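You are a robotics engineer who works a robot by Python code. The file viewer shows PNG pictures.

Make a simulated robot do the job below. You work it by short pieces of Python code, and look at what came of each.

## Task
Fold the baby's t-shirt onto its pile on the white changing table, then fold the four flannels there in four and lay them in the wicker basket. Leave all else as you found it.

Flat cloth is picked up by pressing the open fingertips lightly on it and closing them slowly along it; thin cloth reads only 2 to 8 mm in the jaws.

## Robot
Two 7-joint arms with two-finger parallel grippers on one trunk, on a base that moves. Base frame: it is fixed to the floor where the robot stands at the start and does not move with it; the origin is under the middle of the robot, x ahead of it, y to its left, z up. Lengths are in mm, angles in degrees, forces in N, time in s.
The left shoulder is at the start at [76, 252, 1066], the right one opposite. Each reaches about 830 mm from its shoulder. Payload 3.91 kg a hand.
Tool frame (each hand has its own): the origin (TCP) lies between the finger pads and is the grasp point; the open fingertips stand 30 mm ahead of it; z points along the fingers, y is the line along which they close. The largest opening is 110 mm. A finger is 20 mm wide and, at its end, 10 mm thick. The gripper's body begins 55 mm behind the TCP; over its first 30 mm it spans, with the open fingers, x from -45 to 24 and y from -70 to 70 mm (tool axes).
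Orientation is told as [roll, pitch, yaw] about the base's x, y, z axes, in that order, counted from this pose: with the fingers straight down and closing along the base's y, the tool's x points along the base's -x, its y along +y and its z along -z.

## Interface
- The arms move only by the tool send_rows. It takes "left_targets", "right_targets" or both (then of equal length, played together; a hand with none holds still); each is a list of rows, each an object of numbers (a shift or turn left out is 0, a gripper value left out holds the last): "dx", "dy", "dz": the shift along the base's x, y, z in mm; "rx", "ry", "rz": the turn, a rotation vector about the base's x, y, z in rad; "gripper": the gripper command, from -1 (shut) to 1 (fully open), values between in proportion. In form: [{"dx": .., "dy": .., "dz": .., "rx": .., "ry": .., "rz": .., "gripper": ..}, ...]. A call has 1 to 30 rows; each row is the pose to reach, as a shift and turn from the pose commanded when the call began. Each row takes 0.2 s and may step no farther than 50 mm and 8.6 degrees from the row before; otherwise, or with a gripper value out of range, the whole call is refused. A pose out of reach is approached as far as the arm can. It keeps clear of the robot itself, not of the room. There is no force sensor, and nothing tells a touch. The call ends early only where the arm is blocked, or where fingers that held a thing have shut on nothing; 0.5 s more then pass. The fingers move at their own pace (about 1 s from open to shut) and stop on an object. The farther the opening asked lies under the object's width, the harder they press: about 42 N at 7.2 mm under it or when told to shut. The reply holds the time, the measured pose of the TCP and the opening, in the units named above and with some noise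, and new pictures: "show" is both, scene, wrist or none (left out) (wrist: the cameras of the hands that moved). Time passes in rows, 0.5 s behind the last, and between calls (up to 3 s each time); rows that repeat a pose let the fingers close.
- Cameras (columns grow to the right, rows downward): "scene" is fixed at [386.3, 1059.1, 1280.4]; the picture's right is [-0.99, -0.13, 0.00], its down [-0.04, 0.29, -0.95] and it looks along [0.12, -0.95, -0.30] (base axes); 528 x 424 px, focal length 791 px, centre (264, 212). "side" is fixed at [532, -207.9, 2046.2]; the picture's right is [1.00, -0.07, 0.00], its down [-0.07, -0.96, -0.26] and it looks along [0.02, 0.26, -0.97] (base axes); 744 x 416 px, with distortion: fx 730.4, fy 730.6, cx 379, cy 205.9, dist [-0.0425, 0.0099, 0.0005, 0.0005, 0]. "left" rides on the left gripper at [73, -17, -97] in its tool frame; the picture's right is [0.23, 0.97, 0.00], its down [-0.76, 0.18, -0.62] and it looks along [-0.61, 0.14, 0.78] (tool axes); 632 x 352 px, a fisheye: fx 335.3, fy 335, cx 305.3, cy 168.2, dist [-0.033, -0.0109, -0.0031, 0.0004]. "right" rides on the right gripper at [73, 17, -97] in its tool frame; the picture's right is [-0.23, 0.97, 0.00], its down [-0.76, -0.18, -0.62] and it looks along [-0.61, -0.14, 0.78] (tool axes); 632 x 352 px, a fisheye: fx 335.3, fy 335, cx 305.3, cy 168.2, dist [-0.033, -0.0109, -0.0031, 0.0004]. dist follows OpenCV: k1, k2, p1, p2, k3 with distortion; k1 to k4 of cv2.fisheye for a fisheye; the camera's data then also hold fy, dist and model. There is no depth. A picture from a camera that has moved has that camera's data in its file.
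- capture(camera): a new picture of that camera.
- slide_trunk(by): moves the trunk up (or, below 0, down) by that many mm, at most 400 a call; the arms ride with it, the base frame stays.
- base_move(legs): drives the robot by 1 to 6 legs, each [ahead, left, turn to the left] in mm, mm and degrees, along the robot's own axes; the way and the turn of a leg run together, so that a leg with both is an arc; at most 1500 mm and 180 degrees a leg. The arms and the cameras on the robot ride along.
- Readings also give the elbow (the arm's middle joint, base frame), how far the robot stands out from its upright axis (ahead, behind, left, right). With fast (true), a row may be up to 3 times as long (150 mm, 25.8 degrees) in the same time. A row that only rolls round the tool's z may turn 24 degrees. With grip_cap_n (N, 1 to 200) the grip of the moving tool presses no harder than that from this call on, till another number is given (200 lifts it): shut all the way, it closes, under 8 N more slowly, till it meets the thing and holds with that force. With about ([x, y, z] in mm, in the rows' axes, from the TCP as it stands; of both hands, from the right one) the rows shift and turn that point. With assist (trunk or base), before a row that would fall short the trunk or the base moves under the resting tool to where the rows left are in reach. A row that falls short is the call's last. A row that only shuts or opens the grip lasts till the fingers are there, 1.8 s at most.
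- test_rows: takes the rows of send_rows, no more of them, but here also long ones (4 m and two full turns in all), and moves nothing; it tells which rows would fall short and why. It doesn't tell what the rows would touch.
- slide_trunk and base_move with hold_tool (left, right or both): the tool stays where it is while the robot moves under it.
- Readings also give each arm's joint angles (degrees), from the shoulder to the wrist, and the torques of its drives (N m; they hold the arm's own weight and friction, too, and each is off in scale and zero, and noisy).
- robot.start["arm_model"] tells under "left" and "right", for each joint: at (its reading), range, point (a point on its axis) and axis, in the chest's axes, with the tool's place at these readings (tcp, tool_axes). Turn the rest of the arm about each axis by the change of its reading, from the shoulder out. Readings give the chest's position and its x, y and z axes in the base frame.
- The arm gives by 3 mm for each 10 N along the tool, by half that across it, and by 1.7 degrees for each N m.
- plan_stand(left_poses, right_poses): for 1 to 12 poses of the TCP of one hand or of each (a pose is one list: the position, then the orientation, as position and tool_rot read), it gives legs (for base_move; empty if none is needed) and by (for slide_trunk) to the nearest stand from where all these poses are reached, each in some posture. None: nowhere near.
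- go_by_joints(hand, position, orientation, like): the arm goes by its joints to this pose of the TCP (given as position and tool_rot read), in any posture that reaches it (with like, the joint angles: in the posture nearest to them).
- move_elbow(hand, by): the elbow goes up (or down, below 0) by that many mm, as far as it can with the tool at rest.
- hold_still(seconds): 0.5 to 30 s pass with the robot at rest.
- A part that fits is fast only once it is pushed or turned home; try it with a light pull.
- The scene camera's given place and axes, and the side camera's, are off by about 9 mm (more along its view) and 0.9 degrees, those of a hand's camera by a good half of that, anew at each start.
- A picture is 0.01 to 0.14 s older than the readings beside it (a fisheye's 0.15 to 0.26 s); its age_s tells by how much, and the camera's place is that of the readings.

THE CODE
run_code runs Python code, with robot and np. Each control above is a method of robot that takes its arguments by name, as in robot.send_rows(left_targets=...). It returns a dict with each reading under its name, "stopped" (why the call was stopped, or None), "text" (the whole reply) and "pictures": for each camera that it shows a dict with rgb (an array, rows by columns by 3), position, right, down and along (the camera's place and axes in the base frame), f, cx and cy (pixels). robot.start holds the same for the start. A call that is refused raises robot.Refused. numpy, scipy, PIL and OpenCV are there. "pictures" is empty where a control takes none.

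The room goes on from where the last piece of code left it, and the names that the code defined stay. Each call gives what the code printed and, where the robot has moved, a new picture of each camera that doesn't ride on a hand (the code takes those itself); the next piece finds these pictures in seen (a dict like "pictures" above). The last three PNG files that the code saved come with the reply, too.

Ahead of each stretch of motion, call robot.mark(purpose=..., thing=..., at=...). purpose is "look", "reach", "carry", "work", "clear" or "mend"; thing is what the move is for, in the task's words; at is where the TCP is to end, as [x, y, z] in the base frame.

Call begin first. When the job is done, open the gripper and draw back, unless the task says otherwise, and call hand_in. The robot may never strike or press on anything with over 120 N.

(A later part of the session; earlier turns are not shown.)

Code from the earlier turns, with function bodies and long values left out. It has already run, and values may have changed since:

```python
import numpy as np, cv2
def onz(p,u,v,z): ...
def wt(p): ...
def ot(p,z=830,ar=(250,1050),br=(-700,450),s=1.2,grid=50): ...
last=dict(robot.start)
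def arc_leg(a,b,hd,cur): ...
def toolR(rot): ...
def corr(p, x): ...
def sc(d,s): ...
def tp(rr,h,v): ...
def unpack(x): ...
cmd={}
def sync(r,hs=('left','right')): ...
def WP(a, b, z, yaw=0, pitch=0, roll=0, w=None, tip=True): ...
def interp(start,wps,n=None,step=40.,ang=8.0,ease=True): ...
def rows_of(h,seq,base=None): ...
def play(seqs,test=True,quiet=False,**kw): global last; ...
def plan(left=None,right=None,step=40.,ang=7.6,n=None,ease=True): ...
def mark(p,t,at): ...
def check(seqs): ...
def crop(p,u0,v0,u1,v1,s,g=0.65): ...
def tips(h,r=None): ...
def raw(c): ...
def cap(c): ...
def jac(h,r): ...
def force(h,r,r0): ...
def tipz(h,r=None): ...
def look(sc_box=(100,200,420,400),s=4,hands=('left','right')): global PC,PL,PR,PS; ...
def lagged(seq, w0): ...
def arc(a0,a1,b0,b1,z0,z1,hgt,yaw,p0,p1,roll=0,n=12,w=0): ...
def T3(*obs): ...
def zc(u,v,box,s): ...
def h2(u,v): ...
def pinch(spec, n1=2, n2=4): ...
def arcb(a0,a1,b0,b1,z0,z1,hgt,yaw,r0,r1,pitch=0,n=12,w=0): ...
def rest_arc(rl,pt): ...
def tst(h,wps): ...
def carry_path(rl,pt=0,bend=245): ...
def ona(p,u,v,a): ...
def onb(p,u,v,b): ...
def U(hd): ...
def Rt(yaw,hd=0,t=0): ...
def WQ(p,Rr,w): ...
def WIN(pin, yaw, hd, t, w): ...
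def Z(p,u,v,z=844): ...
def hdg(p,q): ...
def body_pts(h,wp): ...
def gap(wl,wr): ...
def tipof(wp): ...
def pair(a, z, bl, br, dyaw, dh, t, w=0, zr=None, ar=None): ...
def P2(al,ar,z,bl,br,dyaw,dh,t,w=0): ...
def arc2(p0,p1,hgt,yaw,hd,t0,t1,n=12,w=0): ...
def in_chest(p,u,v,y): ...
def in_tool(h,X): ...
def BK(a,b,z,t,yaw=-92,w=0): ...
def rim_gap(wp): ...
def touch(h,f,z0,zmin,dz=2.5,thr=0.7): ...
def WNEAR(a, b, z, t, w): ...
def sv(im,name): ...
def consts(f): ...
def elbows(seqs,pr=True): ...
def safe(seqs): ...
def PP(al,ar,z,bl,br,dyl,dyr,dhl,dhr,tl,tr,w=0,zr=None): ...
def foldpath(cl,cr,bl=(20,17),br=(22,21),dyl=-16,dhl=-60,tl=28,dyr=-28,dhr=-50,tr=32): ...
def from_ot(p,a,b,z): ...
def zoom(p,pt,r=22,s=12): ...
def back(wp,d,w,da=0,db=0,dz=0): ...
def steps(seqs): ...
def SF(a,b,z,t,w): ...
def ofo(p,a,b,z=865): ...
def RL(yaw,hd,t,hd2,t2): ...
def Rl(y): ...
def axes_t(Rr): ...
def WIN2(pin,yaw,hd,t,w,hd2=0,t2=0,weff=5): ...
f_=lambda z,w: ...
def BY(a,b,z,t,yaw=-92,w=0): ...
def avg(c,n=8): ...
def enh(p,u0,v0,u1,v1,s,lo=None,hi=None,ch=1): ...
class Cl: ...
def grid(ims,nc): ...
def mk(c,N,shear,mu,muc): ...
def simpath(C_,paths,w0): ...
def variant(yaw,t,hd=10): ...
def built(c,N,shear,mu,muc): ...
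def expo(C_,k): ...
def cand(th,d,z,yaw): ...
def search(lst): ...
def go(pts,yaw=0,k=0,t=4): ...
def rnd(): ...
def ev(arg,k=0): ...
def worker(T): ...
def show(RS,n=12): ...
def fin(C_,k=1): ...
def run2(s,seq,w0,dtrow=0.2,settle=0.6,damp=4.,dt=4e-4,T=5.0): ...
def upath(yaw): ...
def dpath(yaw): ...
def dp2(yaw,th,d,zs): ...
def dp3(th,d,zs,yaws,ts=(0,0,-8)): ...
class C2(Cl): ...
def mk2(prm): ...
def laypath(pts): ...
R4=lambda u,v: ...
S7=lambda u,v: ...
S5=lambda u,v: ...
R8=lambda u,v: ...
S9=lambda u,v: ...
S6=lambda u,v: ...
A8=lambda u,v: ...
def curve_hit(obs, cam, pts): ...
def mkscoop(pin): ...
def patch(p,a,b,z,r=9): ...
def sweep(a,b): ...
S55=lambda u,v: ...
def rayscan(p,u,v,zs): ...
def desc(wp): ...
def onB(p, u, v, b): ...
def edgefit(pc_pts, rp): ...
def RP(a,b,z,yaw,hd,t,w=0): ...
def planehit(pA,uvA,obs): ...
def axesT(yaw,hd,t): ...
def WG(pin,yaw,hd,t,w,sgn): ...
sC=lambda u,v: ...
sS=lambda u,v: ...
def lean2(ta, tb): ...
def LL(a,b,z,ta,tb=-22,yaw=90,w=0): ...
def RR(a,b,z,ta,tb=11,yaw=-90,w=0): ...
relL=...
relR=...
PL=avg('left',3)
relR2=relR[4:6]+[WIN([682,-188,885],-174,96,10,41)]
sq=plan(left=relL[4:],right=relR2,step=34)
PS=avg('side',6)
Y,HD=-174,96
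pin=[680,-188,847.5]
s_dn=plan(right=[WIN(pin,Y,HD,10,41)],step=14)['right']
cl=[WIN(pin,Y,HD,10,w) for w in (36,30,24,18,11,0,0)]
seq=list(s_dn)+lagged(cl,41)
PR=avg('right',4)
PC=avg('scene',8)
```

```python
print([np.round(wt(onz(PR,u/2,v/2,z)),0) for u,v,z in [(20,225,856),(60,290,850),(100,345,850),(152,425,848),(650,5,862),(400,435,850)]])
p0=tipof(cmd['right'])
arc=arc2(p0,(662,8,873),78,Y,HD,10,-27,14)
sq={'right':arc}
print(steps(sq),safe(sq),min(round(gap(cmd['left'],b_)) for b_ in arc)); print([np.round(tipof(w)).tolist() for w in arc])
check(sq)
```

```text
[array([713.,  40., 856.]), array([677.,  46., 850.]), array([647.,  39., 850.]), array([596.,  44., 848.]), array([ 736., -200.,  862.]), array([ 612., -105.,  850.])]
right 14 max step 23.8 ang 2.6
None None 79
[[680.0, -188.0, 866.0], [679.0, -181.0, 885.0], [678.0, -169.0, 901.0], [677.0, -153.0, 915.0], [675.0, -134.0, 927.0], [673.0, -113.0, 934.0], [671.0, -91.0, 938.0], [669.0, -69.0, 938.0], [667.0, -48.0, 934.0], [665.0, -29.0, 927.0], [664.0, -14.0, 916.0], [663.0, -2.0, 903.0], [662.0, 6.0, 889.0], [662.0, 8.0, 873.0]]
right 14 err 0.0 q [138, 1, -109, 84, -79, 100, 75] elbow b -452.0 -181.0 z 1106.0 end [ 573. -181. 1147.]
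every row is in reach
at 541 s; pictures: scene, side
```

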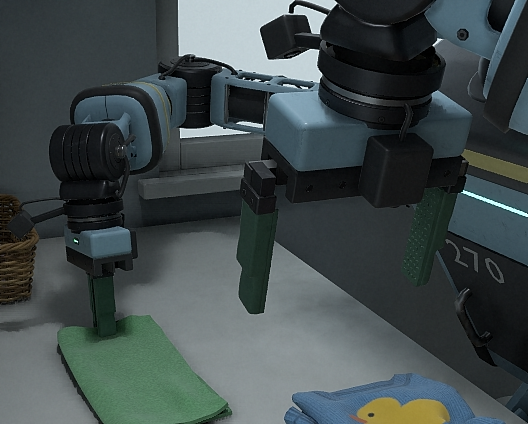

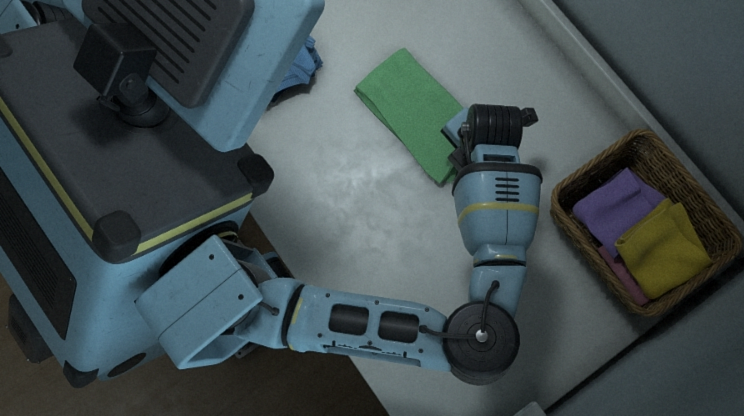

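```python
arc=arc2(p0,(662,10,873),78,Y,HD,10,-27,14)
mark('mend','green flannel',arc[-1])
r=play({'right':arc})
PR=avg('right',4); PC=avg('scene',8); PS=avg('side',5)
sv(crop(PR,0,0,632,352,2),'b.png')
sv(enh(PC,70,310,260,424,5.5),'c.png')
sv(ot(PS,849,(560,800),(-160,80),3.4,20),'a.png')
```

```text
t=544.3 stop=None
  left: T[629.0, 269.7, 1104.2] w=109.8 q=[149, 48, -87, 99, -59, 98, -36] el=[430, 524, 1176] tq=[19.96, -2.66, 8.54, -2.16, 0.12, -0.17]
  right: T[660.8, 24.1, 899.4] w=4.6 q=[138, 1, -109, 83, -79, 100, 75] el=[574, -178, 1146] tq=[17.38, 1.9, 5.58, -2.45, -0.13, 0.66]
at 544 s; pictures: scene, side, b.png, c.png, a.png
```

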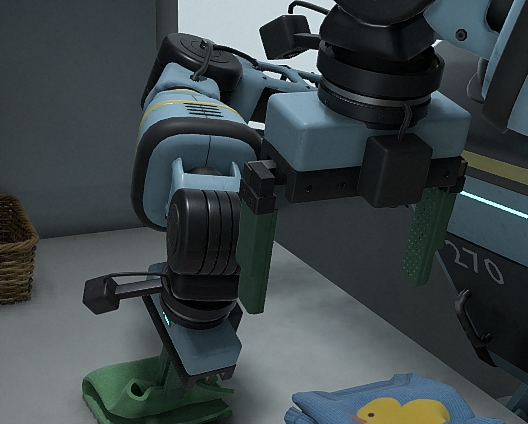

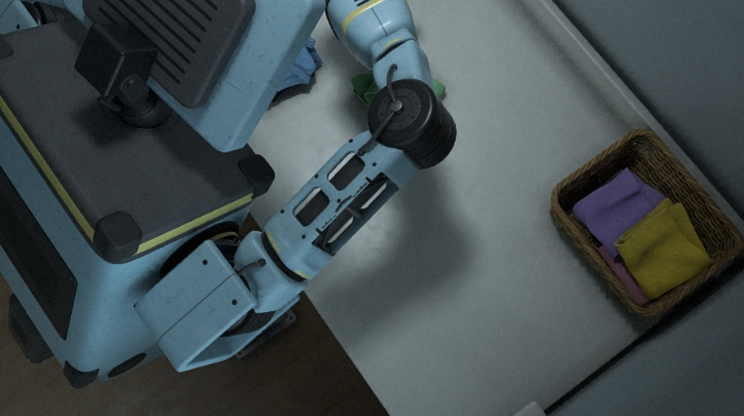

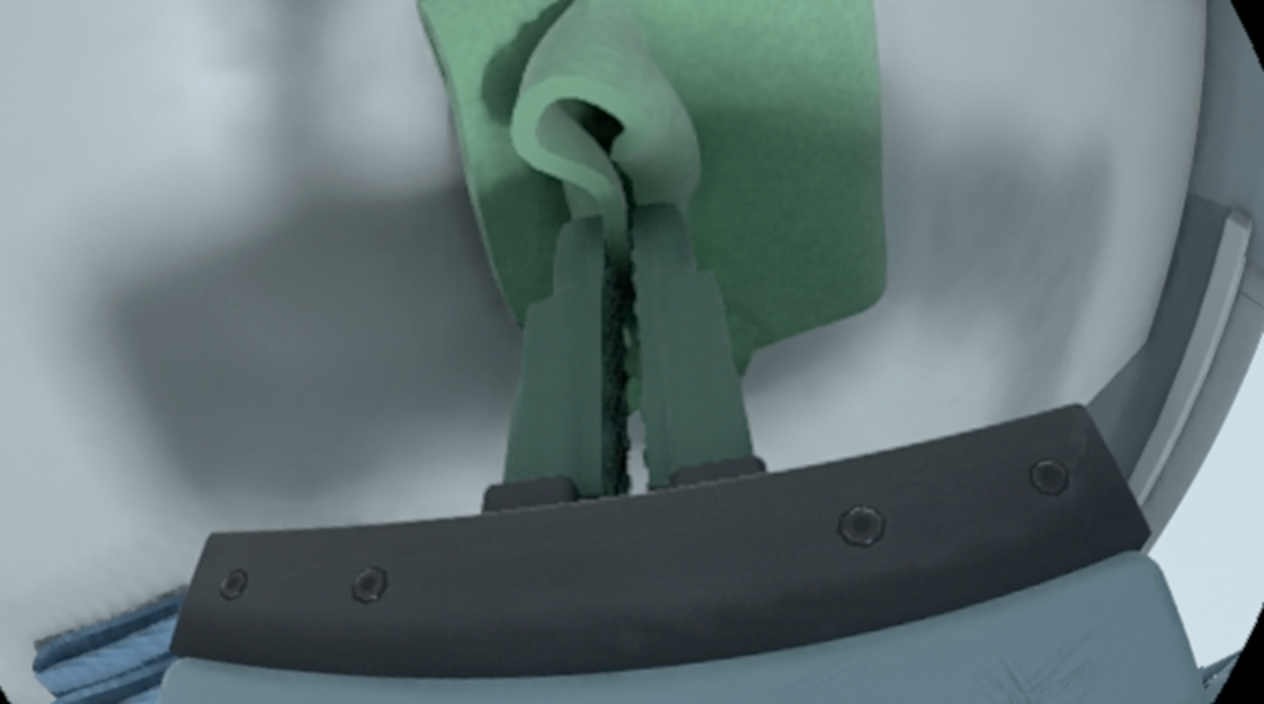

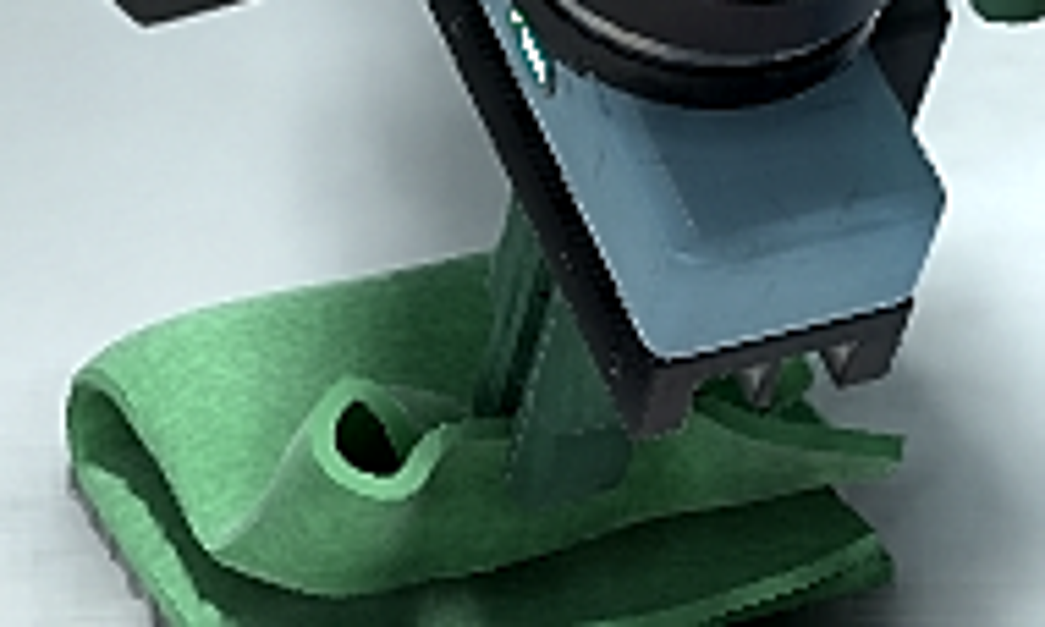

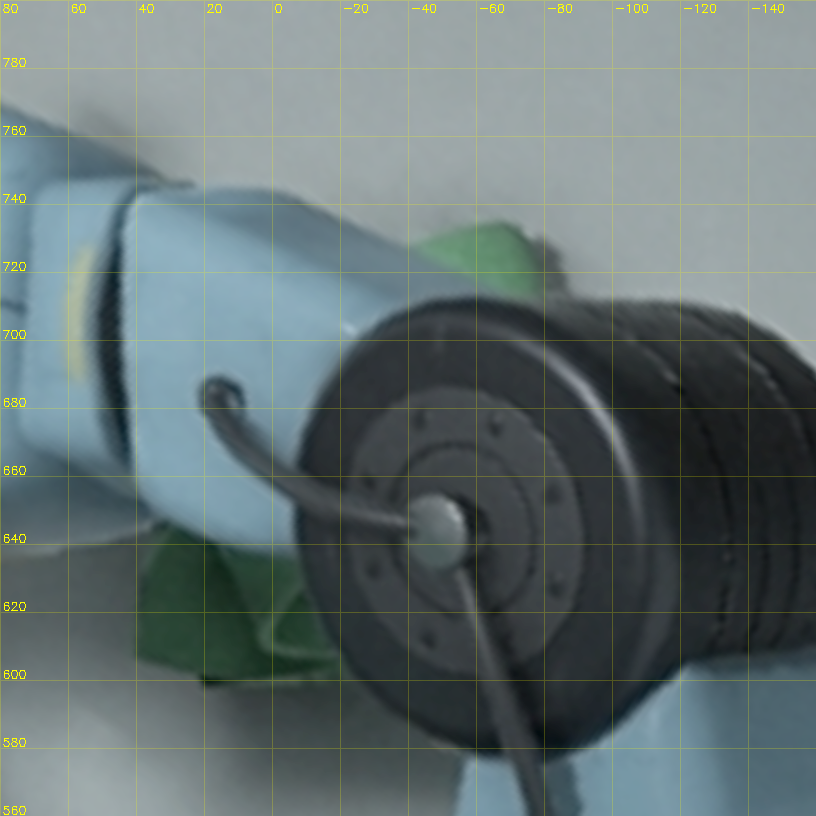

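```python
print([np.round(wt(onz(PR,u/2,v/2,z)),0) for u,v,z in [(420,5,856),(462,170,850),(520,320,848),(880,150,868),(880,295,868)]])
seq=[SF(661,13,873,-29,10),SF(661,19,872,-28,22),SF(660,30,871,-26,28),SF(659,44,870,-23,30),SF(658,58,871,-20,32),SF(657,66,880,-17,38),SF(656,58,895,-15,48),SF(655,40,902,-13,56)]
sq={'right':seq}
print(steps(sq),safe(sq),min(round(gap(cmd['left'],b_)) for b_ in seq))
print([ (round(float(np.min(body_pts(w)[:,2])))) for w in seq])
```

```text
[array([722.,  40., 856.]), array([683.,  39., 850.]), array([638.,  34., 848.]), array([662., -73., 868.]), array([610., -77., 868.])]
right 8 max step 20.4 ang 3.0
None None 54
Traceback (most recent call last):
  File "code282", line 5, in <module>
    print([ (round(float(np.min(body_pts(w)[:,2])))) for w in seq])
                                ~~~~~~~~^^^
TypeError: body_pts() missing 1 required positional argument: 'wp'
at 544 s; pictures: none, as the robot has not moved
```

```python
mark('mend','green flannel',seq[-1])
r=play(sq)
PR=avg('right',5); PC=avg('scene',8); PS=avg('side',5)
sv(crop(PR,0,0,632,352,2),'b.png')
sv(enh(PC,70,310,260,424,5.5),'c.png')
sv(ot(PS,856,(560,800),(-160,80),3.4,20),'a.png')
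```

```text
t=546.3 stop=None
  left: T[629.0, 269.8, 1103.9] w=109.8 q=[149, 48, -87, 99, -59, 98, -36] el=[430, 524, 1176] tq=[20.61, -3.09, 8.78, -2.62, 0.22, -0.12]
  right: T[654.4, 46.9, 931.4] w=55.9 q=[139, 6, -102, 87, -76, 93, 75] el=[572, -207, 1157] tq=[17.22, 1.53, 6.45, -2.07, -0.01, 0.32]
at 546 s; pictures: scene, side, b.png, c.png, a.png
```

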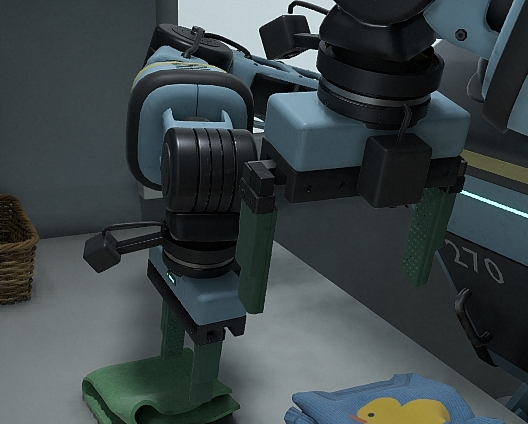

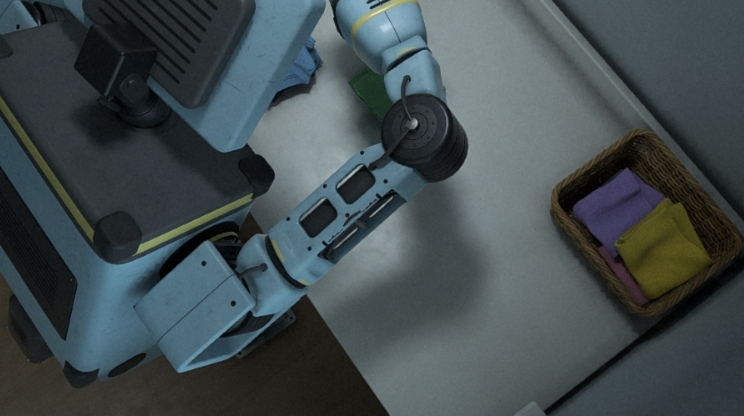

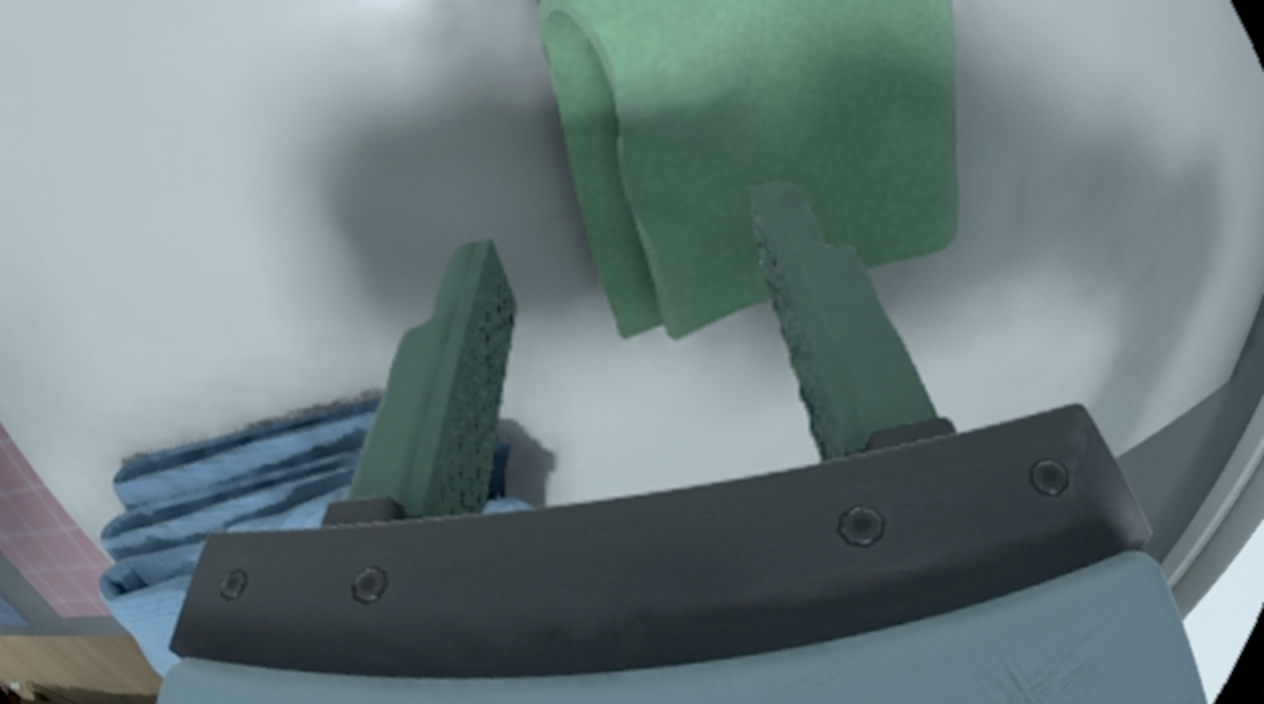

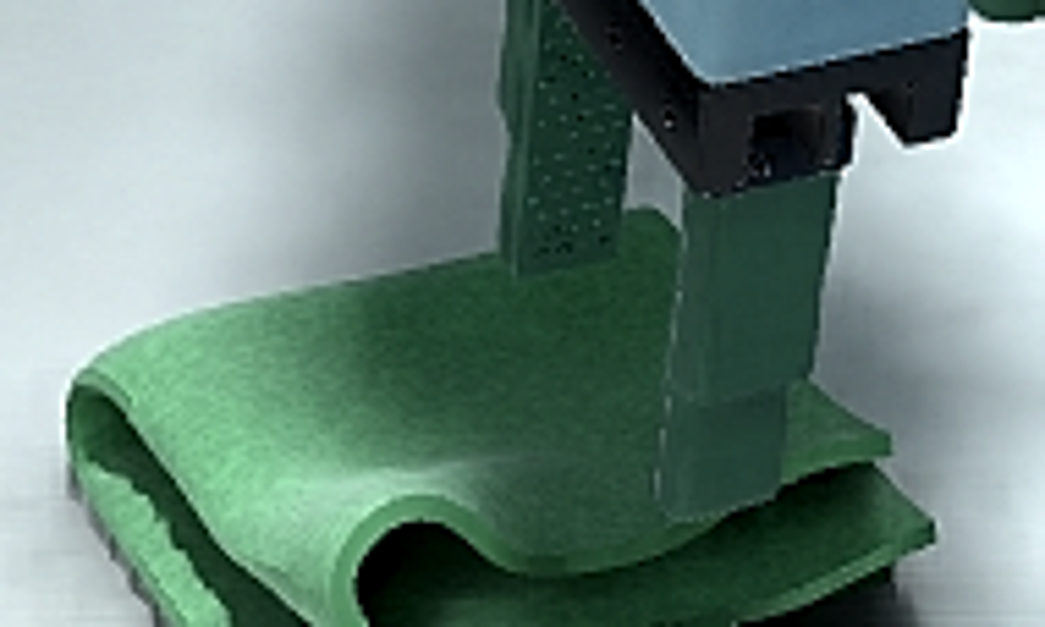

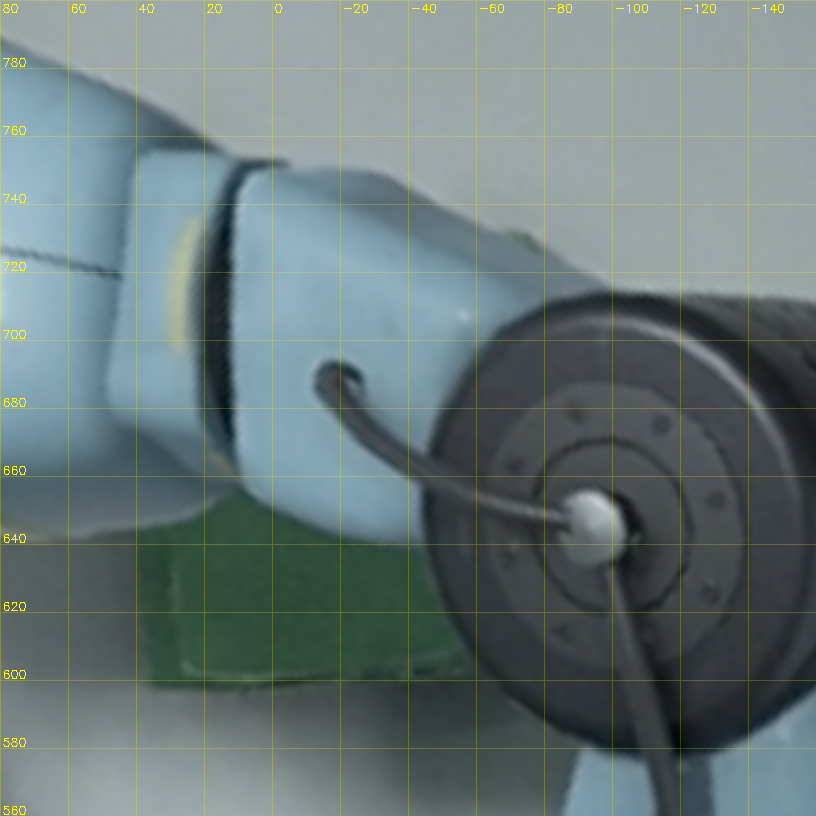

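```python
sC=lambda u,v:(PC,70+u/5.5,310+v/5.5)
print('top corner'); T3(sC(888,435),sR2:=(PR,675/2,339/2))
print('l3 corner'); T3(sC(932,520),(PR,624/2,338/2))
print('nose near'); T3(sC(650,212),(PR,955/2,240/2))
for nm,q in dict(top=[(620,140,862),(635,215,862),(650,265,864)],l3=[(570,140,852),(590,215,852),(605,270,853)],nose=[(950,60,868),(957,200,868)],closed=[(560,12,880)]).items():
    print(nm,[np.round(wt(onz(PR,u/2,v/2,z)),0).tolist() for u,v,z in q])
print('top edge low point', onB(*sC(560,558),36), onB(*sC(420,495),38))
```

```text
top corner
[602.8  25.7 872. ] [1.1, 1.1]
l3 corner
[599.7  39.6 861.4] [1.1, 1.1]
nose near
[611.2 -82.  867.6] [0.9, 0.9]
top [[664.0, 32.0, 862.0], [641.0, 31.0, 862.0], [624.0, 29.0, 864.0]]
l3 [[663.0, 44.0, 852.0], [639.0, 42.0, 852.0], [619.0, 41.0, 853.0]]
nose [[677.0, -72.0, 868.0], [627.0, -80.0, 868.0]]
closed [[705.0, 45.0, 880.0]]
top edge low point [669.6  36.  867.1] [694.8  38.  886.5]
at 546 s; pictures: none, as the robot has not moved
```

```python
Y2,H2_=-176,-86
pin=[650,-8,853.5]
s_dn=plan(right=[WIN([650,-6,880],Y2,H2_,12,58),WIN(pin,Y2,H2_,12,58)],step=14)['right']
cl=[WIN(pin,Y2,H2_,t,w) for w,t in [(53,13),(48,14.2),(43,15.6),(38,17.3),(32,20),(26,23.5),(20,27),(13,30),(0,30),(0,30)]]
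seq=list(s_dn)+lagged(cl,58)
sq={'right':seq}
print(steps(sq),safe(sq),min(round(gap(cmd['left'],b_)) for b_ in seq))
mark('mend','green flannel',seq[-1])
r=play(sq)
PR=avg('right',5); PC=avg('scene',8); PS=avg('side',5)
sv(crop(PR,0,0,632,352,2),'b.png')
sv(enh(PC,70,310,260,424,5.5),'c.png')
sv(ot(PS,856,(560,800),(-160,80),3.4,20),'a.png')
```

```text
right 16 max step 13.0 ang 3.5
None None 82
STOPPED stopped in row 14 (right hand): the held thing left the tool; the commanded pose is now the measured one
 t=549.6 stop=stopped in row 14 (right hand): the held thing left the tool; the commanded pose is now the measured one
  left: T[629.1, 270.0, 1104.0] w=109.8 q=[149, 48, -87, 99, -59, 98, -36] el=[430, 524, 1176] tq=[20.01, -2.16, 8.62, -2.36, 0.14, -0.19]
  right: T[649.1, 9.5, 879.0] w=14.4 q=[136, 2, -111, 86, -79, 100, 79] el=[576, -182, 1137] tq=[15.29, 1.27, 4.48, -1.99, -0.18, 0.25]
Traceback (most recent call last):
  File "code285", line 9, in <module>
    r=play(sq)
  File "code10", line 46, in play
    print('STOPPED',r['stopped']);sync(r,seqs.keys());rep(r);raise RuntimeError('stopped')
                                                             ^^^^^^^^^^^^^^^^^^^^^^^^^^^^^
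RuntimeError: stopped
at 550 s; pictures: scene, side
```

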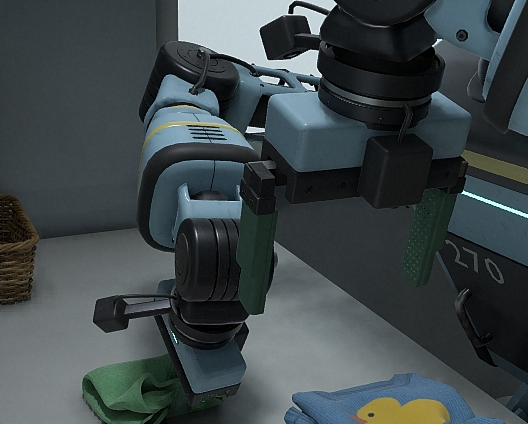

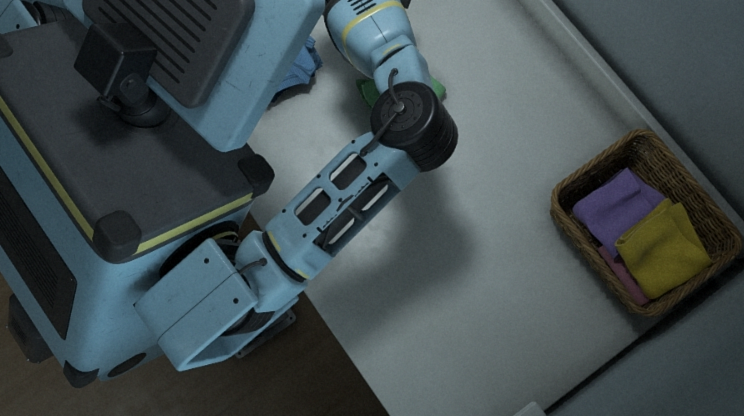

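```python
print(desc(cmd['right']))
PR=avg('right',5); PC=avg('scene',8); PS=avg('side',5)
sv(crop(PR,0,0,632,352,2),'b.png')
sv(enh(PC,70,310,260,424,5.5),'c.png')
sv(ot(PS,856,(560,800),(-160,80),3.4,20),'a.png')
print(last.get('right opening') if isinstance(last,dict) else None, [k for k in last.keys()][:40])
```

```text
(array([650.1,  -5.5, 853. ]), array([649.1,   9.5, 879. ]), 0)
None ['stopped', 'text', 'clock', 'left_position', 'left_tool_rot', 'left_gripper_width', 'left_joint angles', 'left_joint torques', 'left_elbow', 'right_position', 'right_tool_rot', 'right_gripper_width', 'right_joint angles', 'right_joint torques', 'right_elbow', "right joints allow a turn about the tool's z of", 'trunk travel left (down, up)', 'robot x, y, heading', 'stands out', 'chest position', 'chest axes', 'stopped in row 14 (right hand)', 'pictures']
at 551 s; pictures: b.png, c.png, a.png
```

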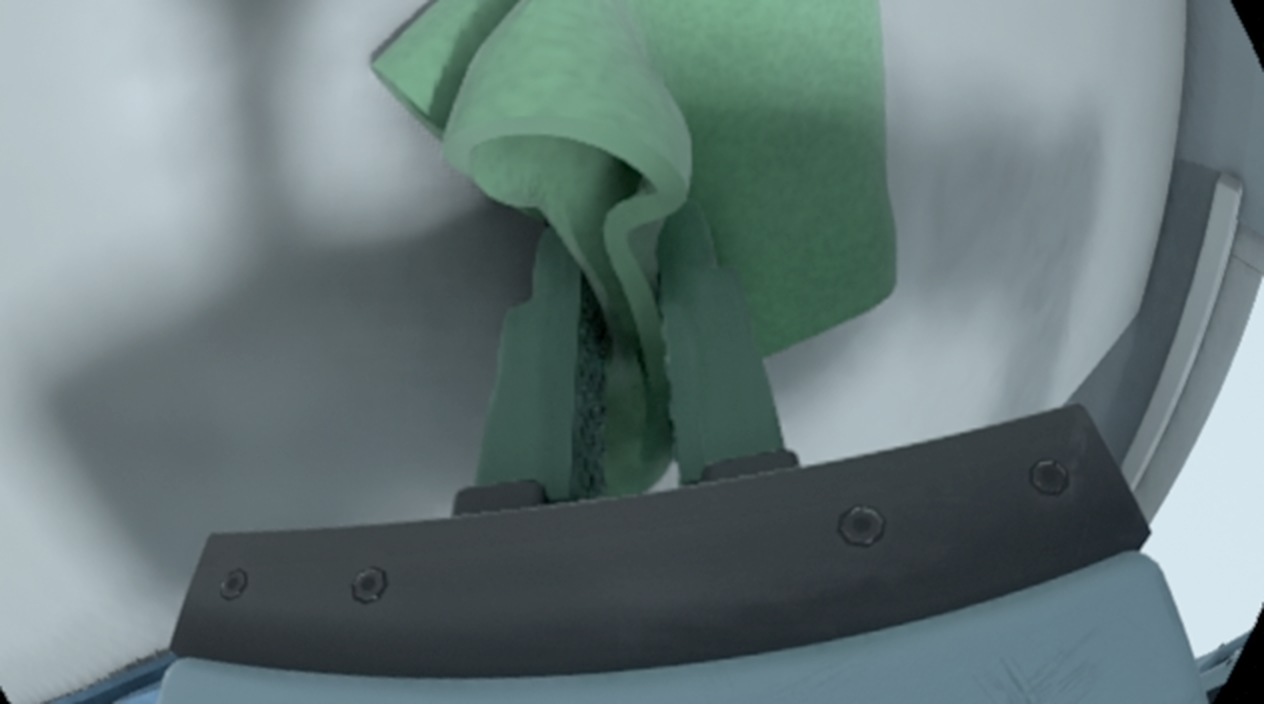

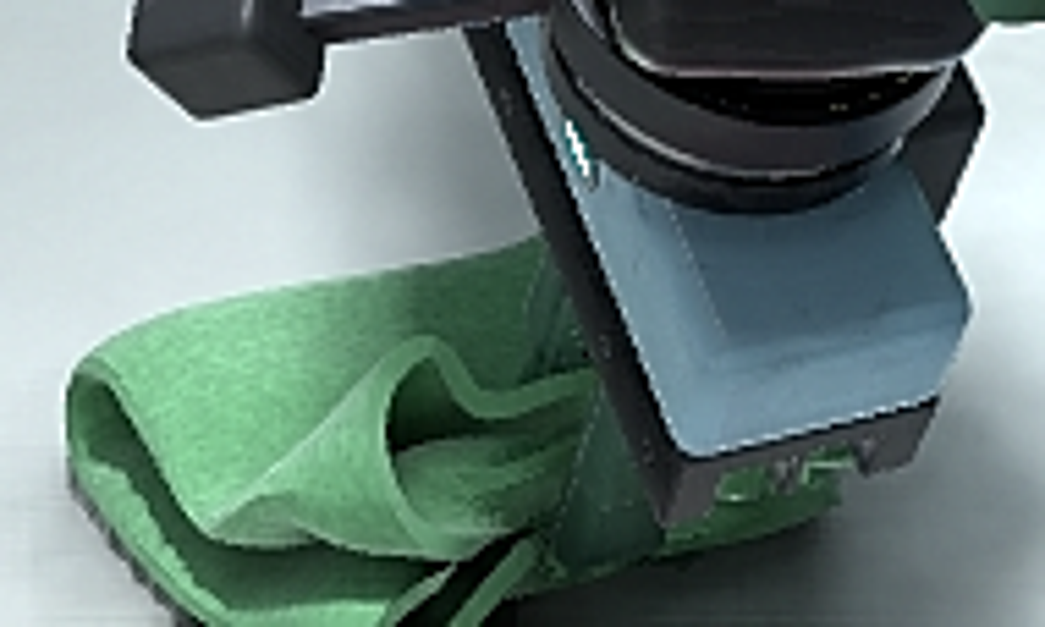

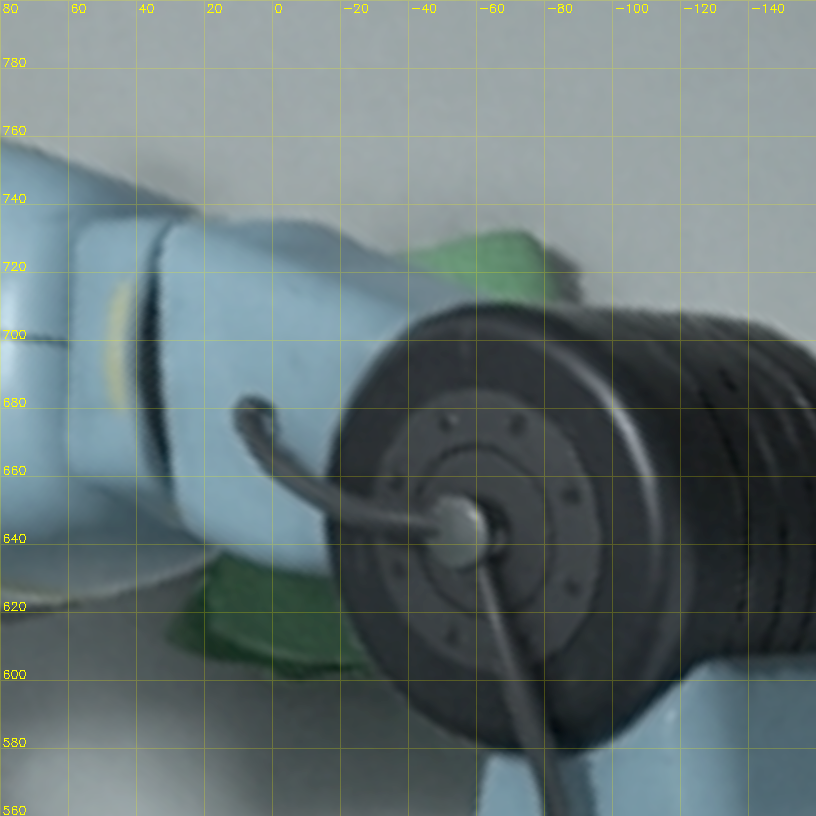

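```python
c0=cmd['right']; p_=tipof(c0)
seq=[[c0[0].copy(),c0[1],0.0]]*2+[RP(650,-6,860,Y2,H2_,29),RP(650,-8,875,Y2,H2_,28),RP(650,-12,892,Y2,H2_,26)]
mark('mend','green flannel',seq[-1])
r=play({'right':seq})
PR=avg('right',5); PC=avg('scene',8); PS=avg('side',5)
sv(crop(PR,0,0,632,352,2),'b.png')
sv(enh(PC,70,300,260,424,5.5),'c.png')
```

```text
t=552.1 stop=None
  left: T[629.2, 269.9, 1104.0] w=109.8 q=[149, 48, -87, 99, -59, 98, -36] el=[430, 524, 1176] tq=[20.21, -2.79, 8.76, -2.53, 0.1, -0.06]
  right: T[649.4, 1.4, 918.8] w=9.1 q=[140, 6, -108, 90, -77, 101, 78] el=[572, -206, 1159] tq=[17.44, 1.93, 6.31, -2.43, -0.07, 0.44]
at 552 s; pictures: scene, side, b.png, c.png
```

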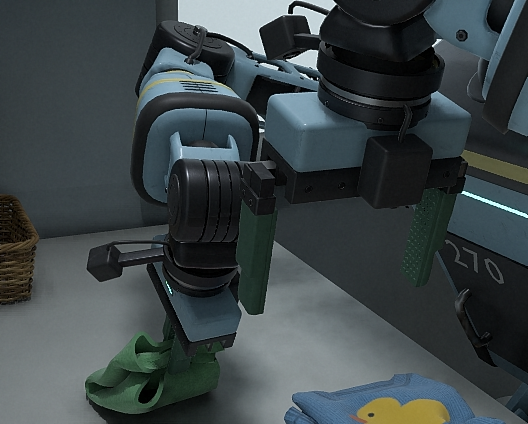

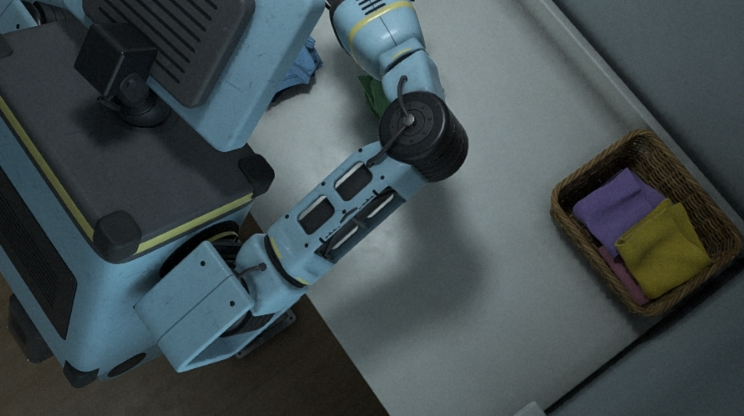

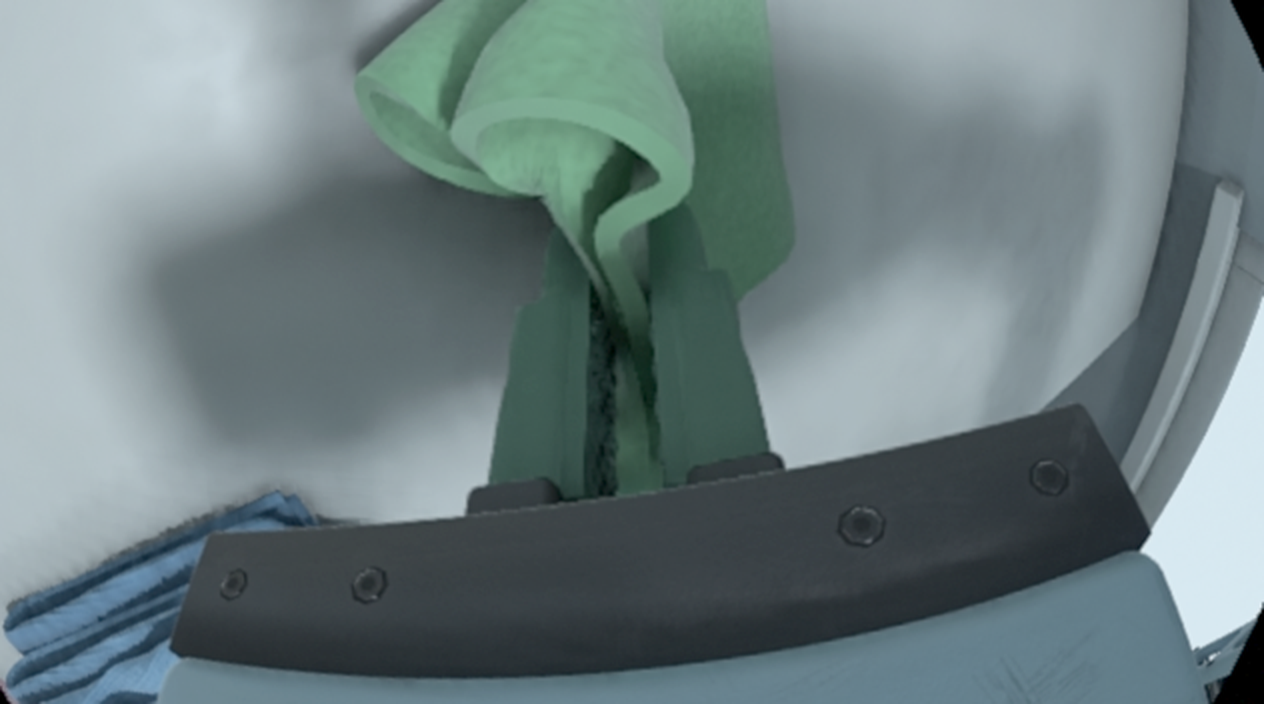

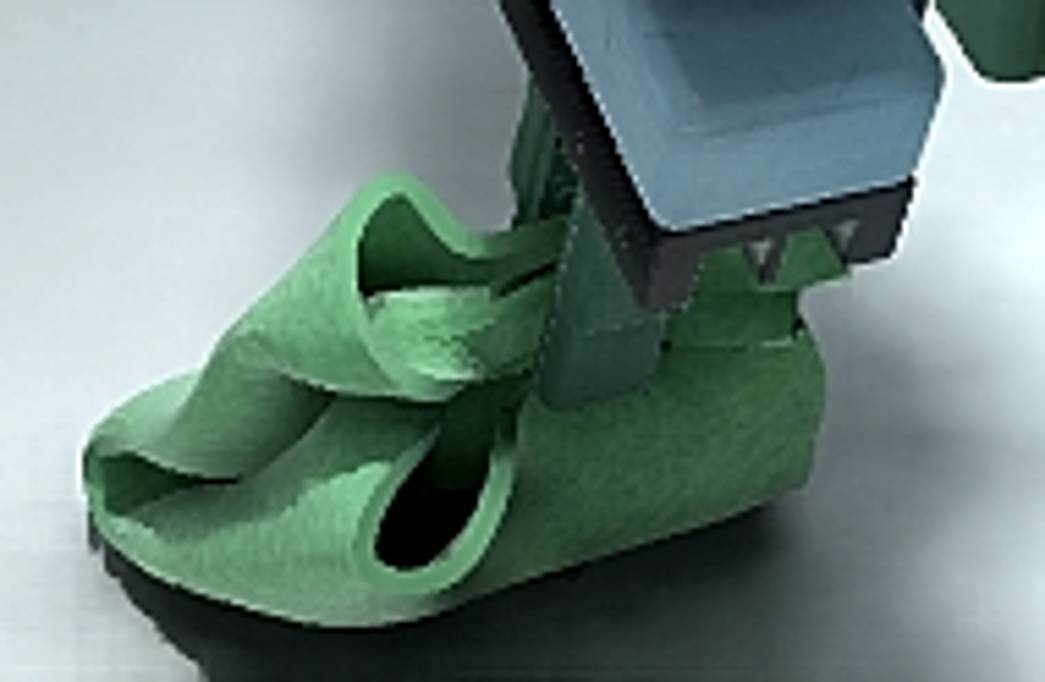

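```python
def BL(a,b,z,t,w=0,yaw=-180): return RP(a,b,z,yaw,yaw+90,t,w)
carry=[RP(651,-26,935,Y2,H2_,22),RP(660,-70,1000,-177,-87,17),BL(700,-180,1050,14,0,-178)]
carry2=[BL(780,-360,1066,13),BL(815,-475,1052,12),BL(818,-508,1020,12)]
lay=[BL(818,-500,996,14),BL(818,-476,970,17),BL(818,-448,940,20),BL(818,-424,912,23)]
sq=plan(right=carry+carry2+lay,step=40)
print(safe(sq)); check(sq)
print([rim_gap(w) for w in lay],rim_gap(BL(818,-420,903,24)),rim_gap(BL(818,-398,900,20,26)))
```

```text
None
right 20 err 0.0 q [138, 43, -112, 61, -96, 94, 19] elbow b -414.0 -228.0 z 1127.0 end [ 518. -410. 1127.]
every row is in reach
[93, 80, 65, 33] 26 13
at 552 s; pictures: scene, side
```

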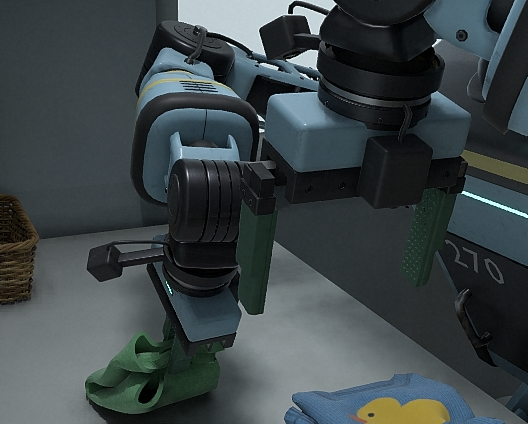

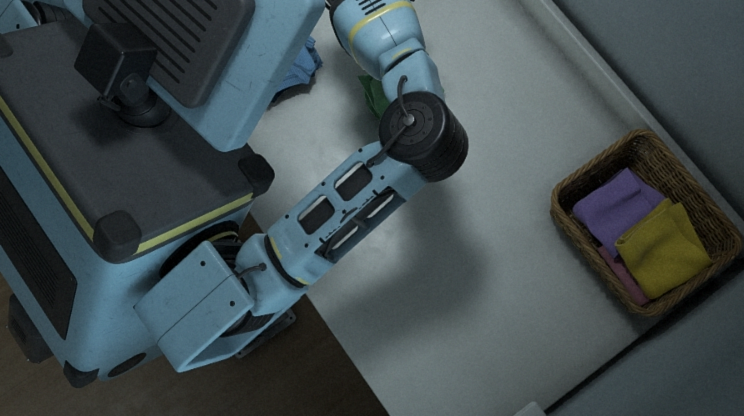

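```python
sq=plan(right=carry,step=26)
mark('mend','green flannel',carry[-1])
r=play(sq)
PR=avg('right',4); PC=avg('scene',6); PS=avg('side',4)
sv(crop(PR,0,0,632,352,2),'b.png')
sv(enh(PC,0,120,190,310,5),'c.png')
```

```text
t=554.7 stop=None
  left: T[629.0, 269.8, 1104.1] w=109.8 q=[149, 48, -87, 99, -59, 98, -36] el=[430, 524, 1176] tq=[20.47, -3.09, 9.25, -2.66, 0.1, -0.13]
  right: T[699.7, -172.9, 1079.0] w=9.1 q=[152, 34, -99, 90, -74, 110, 54] el=[514, -367, 1207] tq=[16.79, -1.75, 6.14, -3.14, -0.21, 0.12]
at 555 s; pictures: scene, side, b.png, c.png
```

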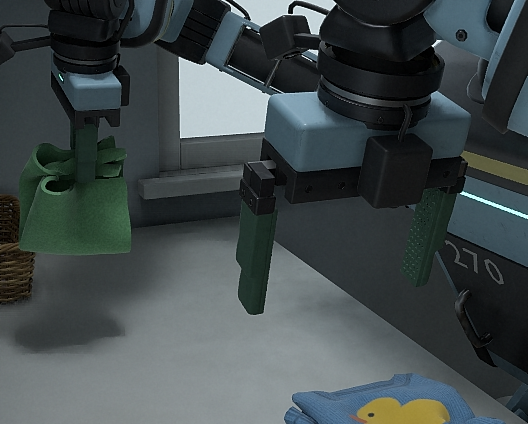

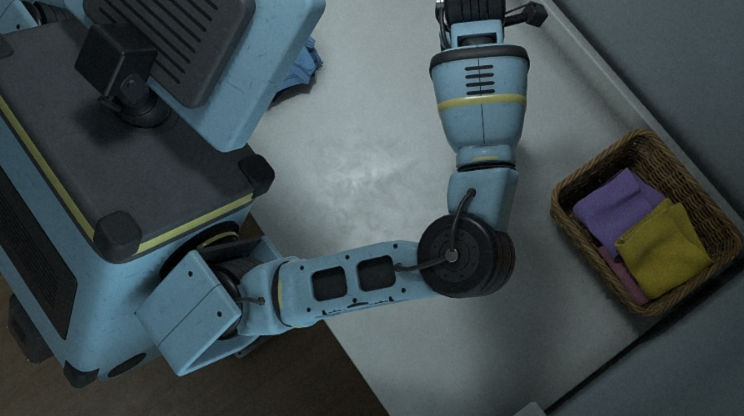

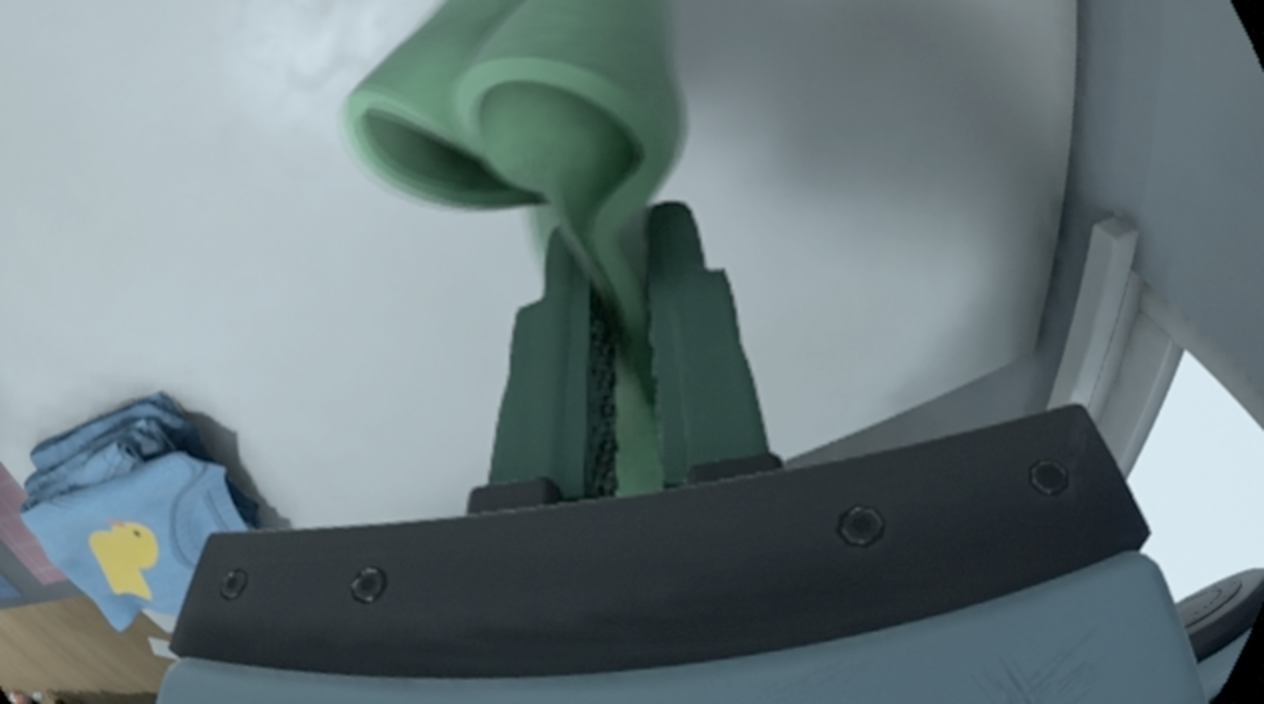

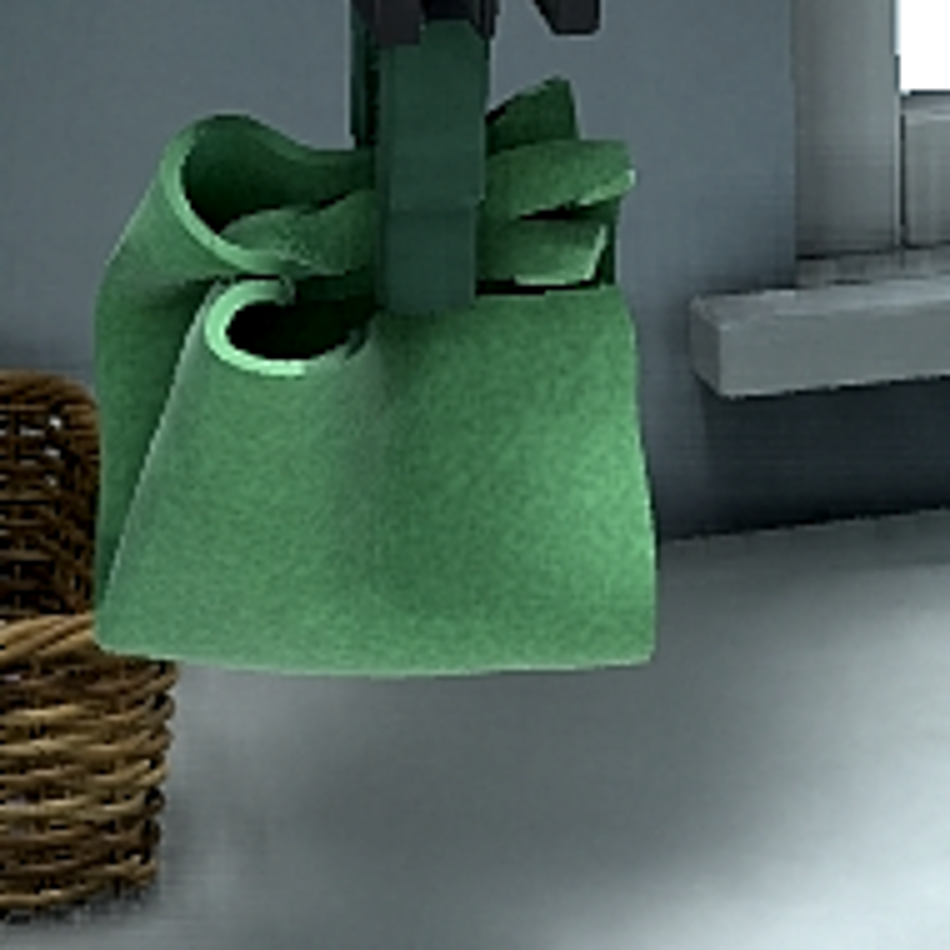

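```python
carry2=[BL(775,-350,1060,13),BL(812,-470,1048,12),BL(817,-508,1018,12)]
lay=[BL(817,-500,994,14),BL(817,-476,968,17),BL(817,-449,940,20),BL(817,-426,914,23)]
sA=plan(right=carry2,step=34)['right']
sB=interp(carry2[-1],lay,n=9)
sq={'right':list(sA)+list(sB)}
print(steps(sq),safe(sq))
mark('mend','green flannel',lay[-1])
r=play(sq)
PR=avg('right',4); PS=avg('side',6)
sv(crop(PR,0,0,632,352,2),'b.png')
sv(ot(PS,905,(700,980),(-610,-320),3.2,20),'a.png')
```

```text
right 20 max step 37.6 ang 1.4
None None
 t=559.6 stop=None
  left: T[629.0, 269.8, 1104.1] w=109.8 q=[148, 48, -87, 99, -60, 98, -36] el=[430, 525, 1177] tq=[20.58, -3.19, 8.73, -2.21, 0.08, -0.12]
  right: T[816.9, -414.4, 942.0] w=9.1 q=[138, 43, -111, 61, -97, 94, 18] el=[517, -412, 1126] tq=[18.23, -2.25, 5.85, -1.15, -0.26, 0.13]
at 560 s; pictures: scene, side, b.png, a.png
```

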